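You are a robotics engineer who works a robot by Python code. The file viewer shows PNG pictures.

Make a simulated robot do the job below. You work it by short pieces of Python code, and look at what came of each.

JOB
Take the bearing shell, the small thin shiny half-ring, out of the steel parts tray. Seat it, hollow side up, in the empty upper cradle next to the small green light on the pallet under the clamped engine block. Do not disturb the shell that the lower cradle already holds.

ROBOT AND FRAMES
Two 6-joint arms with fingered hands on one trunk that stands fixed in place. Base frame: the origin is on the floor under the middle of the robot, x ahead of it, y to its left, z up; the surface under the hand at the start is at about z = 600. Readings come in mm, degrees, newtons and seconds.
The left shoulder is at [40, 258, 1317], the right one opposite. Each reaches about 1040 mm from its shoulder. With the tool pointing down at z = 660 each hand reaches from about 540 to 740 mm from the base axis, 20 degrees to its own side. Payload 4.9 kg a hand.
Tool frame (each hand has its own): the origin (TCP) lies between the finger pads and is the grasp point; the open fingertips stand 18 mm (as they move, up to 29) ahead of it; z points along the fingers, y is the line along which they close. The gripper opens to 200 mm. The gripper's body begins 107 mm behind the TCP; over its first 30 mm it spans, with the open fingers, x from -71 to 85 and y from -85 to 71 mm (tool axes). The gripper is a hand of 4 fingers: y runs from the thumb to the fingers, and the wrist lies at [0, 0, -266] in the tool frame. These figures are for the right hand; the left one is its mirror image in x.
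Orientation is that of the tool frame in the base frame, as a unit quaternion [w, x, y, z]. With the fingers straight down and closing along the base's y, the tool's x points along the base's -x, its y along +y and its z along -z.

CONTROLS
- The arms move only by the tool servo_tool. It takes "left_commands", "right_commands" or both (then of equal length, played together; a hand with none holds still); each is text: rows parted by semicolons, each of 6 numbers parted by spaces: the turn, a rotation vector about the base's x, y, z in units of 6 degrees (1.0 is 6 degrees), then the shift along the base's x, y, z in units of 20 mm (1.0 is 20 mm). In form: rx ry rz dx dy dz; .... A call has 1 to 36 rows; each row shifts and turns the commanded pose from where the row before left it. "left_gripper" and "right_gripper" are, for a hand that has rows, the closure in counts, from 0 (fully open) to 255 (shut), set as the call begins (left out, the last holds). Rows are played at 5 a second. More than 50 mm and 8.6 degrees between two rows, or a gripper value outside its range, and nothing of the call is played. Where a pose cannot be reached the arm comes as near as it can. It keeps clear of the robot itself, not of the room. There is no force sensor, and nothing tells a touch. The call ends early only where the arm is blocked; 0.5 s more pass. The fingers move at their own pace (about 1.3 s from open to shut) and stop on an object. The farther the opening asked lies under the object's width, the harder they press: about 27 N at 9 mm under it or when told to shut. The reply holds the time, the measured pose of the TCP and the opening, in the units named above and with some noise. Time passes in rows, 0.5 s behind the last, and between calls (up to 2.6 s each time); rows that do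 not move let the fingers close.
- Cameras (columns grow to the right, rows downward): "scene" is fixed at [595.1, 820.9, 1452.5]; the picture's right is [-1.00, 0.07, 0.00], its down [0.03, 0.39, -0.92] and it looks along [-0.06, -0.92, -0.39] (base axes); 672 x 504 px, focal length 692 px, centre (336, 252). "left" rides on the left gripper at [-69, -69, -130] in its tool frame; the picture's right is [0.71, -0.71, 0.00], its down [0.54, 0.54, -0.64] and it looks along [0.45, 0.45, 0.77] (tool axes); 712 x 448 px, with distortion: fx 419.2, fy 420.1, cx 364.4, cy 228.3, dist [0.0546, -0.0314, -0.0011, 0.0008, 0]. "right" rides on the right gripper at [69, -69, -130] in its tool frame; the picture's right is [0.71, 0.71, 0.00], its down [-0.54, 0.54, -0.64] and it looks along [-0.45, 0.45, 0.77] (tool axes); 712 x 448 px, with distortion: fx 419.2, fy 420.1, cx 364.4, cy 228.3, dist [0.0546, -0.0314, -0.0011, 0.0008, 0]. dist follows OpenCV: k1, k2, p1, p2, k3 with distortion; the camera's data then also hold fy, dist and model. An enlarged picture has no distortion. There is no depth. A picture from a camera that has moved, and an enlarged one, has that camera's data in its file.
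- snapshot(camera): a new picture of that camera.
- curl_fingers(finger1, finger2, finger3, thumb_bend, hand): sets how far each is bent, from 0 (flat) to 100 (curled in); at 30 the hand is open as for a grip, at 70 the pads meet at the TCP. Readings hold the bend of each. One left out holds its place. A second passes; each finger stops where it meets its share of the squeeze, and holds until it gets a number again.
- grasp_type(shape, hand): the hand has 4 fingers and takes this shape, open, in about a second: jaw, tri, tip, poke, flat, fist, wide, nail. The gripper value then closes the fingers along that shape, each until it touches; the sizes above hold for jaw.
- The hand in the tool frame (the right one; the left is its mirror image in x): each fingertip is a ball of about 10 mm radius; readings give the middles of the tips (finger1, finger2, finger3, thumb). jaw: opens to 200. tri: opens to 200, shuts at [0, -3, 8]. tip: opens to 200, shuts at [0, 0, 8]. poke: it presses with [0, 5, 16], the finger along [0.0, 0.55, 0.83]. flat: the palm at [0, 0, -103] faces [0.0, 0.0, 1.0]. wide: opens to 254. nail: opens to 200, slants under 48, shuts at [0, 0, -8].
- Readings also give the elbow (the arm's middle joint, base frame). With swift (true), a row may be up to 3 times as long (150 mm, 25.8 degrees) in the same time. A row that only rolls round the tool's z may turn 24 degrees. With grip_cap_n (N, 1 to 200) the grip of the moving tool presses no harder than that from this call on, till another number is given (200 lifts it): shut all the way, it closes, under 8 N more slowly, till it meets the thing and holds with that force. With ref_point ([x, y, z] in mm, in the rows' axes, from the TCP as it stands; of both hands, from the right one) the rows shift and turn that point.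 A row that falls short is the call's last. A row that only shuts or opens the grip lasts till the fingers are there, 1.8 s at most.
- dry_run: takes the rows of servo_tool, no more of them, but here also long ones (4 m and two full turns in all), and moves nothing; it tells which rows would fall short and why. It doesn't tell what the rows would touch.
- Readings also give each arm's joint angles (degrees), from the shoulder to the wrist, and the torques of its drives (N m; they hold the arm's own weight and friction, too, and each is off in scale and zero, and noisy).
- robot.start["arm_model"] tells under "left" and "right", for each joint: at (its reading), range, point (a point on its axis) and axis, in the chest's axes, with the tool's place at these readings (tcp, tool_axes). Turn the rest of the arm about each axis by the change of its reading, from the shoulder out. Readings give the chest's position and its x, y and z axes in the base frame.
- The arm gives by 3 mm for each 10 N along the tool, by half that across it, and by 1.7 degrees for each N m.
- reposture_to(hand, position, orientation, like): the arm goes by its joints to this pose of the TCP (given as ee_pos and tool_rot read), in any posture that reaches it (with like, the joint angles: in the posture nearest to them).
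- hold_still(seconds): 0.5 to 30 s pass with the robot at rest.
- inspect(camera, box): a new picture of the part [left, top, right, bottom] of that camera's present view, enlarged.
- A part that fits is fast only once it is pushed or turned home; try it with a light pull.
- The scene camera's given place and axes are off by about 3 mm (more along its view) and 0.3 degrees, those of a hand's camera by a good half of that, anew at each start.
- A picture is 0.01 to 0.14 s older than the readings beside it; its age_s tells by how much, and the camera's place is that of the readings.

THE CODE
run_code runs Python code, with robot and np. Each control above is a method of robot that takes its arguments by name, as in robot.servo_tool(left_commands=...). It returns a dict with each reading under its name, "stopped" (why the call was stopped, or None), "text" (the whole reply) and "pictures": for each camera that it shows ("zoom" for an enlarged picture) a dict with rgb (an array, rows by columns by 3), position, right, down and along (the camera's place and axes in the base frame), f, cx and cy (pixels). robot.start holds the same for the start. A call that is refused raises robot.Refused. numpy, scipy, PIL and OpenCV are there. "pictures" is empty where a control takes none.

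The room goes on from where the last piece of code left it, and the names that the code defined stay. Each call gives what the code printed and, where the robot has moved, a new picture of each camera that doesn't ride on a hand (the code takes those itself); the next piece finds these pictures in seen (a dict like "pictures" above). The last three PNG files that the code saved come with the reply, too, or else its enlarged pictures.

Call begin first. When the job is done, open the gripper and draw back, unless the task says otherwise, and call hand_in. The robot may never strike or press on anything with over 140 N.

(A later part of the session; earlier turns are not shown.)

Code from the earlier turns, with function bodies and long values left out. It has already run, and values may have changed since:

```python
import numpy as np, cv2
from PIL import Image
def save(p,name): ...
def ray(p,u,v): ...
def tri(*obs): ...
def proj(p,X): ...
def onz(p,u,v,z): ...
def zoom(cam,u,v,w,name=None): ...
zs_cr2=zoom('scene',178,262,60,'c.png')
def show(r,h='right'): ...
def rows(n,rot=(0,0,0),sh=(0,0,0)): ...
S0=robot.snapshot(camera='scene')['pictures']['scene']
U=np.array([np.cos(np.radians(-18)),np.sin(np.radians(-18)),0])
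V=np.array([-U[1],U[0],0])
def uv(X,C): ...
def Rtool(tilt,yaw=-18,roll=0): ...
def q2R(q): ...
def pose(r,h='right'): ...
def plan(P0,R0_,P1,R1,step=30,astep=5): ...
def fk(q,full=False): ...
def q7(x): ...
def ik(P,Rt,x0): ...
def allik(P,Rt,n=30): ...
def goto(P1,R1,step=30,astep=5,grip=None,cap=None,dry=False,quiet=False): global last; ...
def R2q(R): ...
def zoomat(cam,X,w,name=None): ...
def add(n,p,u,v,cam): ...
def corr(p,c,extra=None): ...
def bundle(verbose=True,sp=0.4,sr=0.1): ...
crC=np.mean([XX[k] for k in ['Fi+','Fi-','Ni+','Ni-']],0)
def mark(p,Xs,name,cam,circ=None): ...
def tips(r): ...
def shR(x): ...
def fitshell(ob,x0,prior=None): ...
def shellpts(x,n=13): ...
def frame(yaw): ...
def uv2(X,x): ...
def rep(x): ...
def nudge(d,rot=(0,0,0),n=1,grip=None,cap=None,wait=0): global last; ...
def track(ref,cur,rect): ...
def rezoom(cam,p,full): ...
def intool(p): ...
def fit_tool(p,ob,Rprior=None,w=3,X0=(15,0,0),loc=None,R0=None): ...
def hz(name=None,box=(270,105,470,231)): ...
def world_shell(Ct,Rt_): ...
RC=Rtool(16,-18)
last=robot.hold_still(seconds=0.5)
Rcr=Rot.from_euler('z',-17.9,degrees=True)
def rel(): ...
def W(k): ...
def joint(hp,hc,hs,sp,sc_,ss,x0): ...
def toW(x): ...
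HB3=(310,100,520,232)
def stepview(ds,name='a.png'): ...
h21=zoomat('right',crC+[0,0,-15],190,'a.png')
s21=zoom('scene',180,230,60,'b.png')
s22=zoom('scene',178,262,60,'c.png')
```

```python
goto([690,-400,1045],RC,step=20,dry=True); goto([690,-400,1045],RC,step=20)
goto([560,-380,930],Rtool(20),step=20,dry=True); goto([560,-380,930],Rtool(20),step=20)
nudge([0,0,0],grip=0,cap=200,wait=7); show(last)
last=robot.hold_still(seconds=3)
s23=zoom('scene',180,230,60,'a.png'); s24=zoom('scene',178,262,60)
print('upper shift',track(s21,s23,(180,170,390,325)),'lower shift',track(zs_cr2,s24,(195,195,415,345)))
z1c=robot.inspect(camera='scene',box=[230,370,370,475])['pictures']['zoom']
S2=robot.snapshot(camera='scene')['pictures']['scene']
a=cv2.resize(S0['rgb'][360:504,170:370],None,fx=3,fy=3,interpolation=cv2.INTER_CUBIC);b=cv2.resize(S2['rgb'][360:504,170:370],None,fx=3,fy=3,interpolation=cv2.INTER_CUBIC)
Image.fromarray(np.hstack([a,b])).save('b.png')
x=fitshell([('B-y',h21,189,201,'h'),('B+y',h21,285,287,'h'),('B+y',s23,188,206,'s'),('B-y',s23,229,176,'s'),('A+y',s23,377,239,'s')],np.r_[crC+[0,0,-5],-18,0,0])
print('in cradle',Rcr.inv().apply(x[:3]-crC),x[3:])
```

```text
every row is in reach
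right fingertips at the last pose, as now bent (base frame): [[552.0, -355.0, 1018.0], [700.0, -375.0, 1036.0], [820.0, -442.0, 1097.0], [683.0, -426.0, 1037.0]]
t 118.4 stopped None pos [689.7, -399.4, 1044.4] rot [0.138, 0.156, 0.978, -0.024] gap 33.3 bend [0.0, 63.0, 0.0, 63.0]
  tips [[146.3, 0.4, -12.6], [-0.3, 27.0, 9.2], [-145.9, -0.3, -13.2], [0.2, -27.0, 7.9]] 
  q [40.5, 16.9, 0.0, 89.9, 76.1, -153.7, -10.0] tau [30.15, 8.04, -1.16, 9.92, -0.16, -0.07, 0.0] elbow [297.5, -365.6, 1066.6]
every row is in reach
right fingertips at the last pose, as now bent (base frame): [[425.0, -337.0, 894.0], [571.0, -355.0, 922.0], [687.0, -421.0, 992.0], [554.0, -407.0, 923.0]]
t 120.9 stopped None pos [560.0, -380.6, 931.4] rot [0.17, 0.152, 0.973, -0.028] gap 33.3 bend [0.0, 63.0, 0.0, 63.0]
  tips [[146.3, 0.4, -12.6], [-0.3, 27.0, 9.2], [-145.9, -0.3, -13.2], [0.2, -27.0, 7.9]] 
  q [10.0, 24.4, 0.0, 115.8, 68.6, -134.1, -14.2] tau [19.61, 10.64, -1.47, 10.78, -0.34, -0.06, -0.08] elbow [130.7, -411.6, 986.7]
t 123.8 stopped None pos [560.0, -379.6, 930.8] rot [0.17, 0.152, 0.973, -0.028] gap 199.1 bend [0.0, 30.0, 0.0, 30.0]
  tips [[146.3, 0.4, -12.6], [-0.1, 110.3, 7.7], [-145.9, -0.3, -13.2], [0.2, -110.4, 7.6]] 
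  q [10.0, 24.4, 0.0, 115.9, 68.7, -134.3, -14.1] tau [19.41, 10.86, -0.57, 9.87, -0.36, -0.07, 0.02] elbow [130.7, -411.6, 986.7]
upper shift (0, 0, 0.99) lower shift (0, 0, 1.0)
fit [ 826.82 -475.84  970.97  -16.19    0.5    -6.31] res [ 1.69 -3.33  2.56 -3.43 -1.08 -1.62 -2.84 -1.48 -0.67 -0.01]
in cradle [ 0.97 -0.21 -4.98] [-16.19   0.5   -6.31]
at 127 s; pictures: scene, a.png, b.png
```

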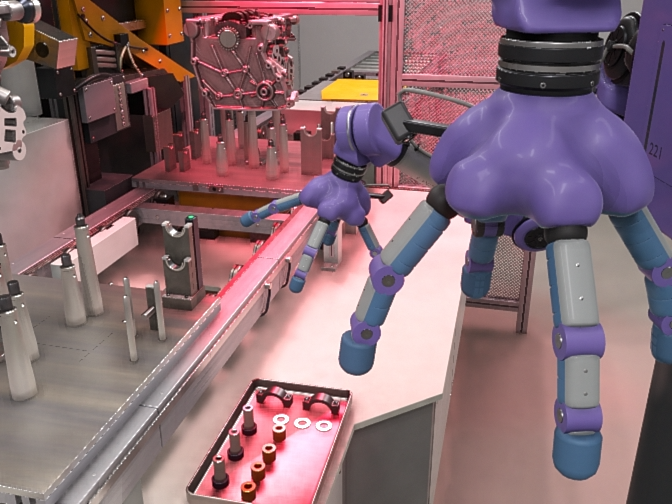

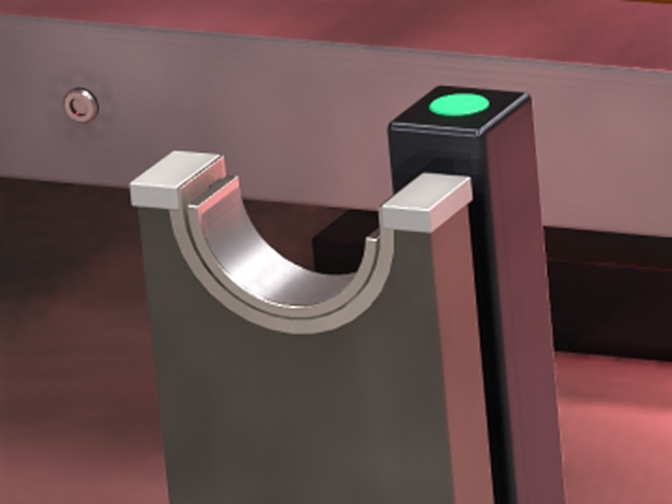

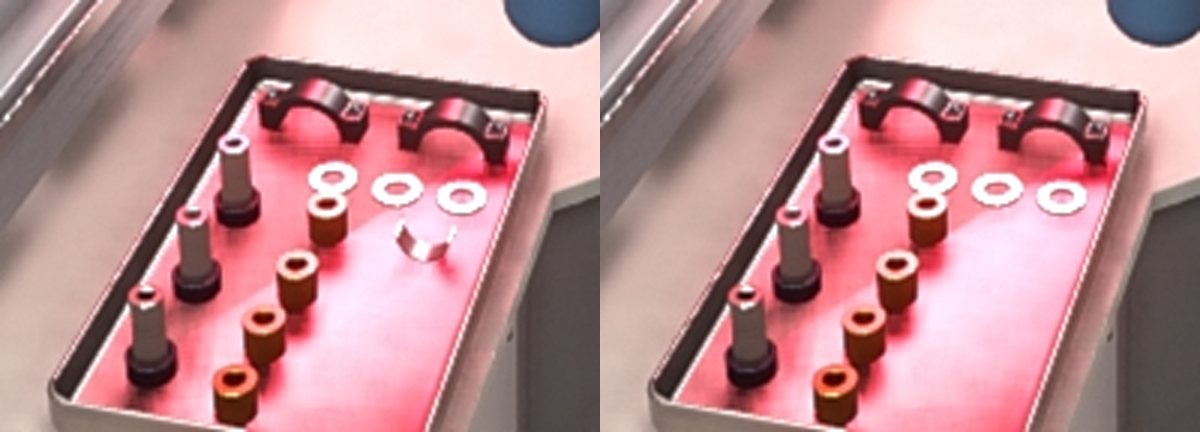

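Request:
hand_in()

```text
Handed in.
```

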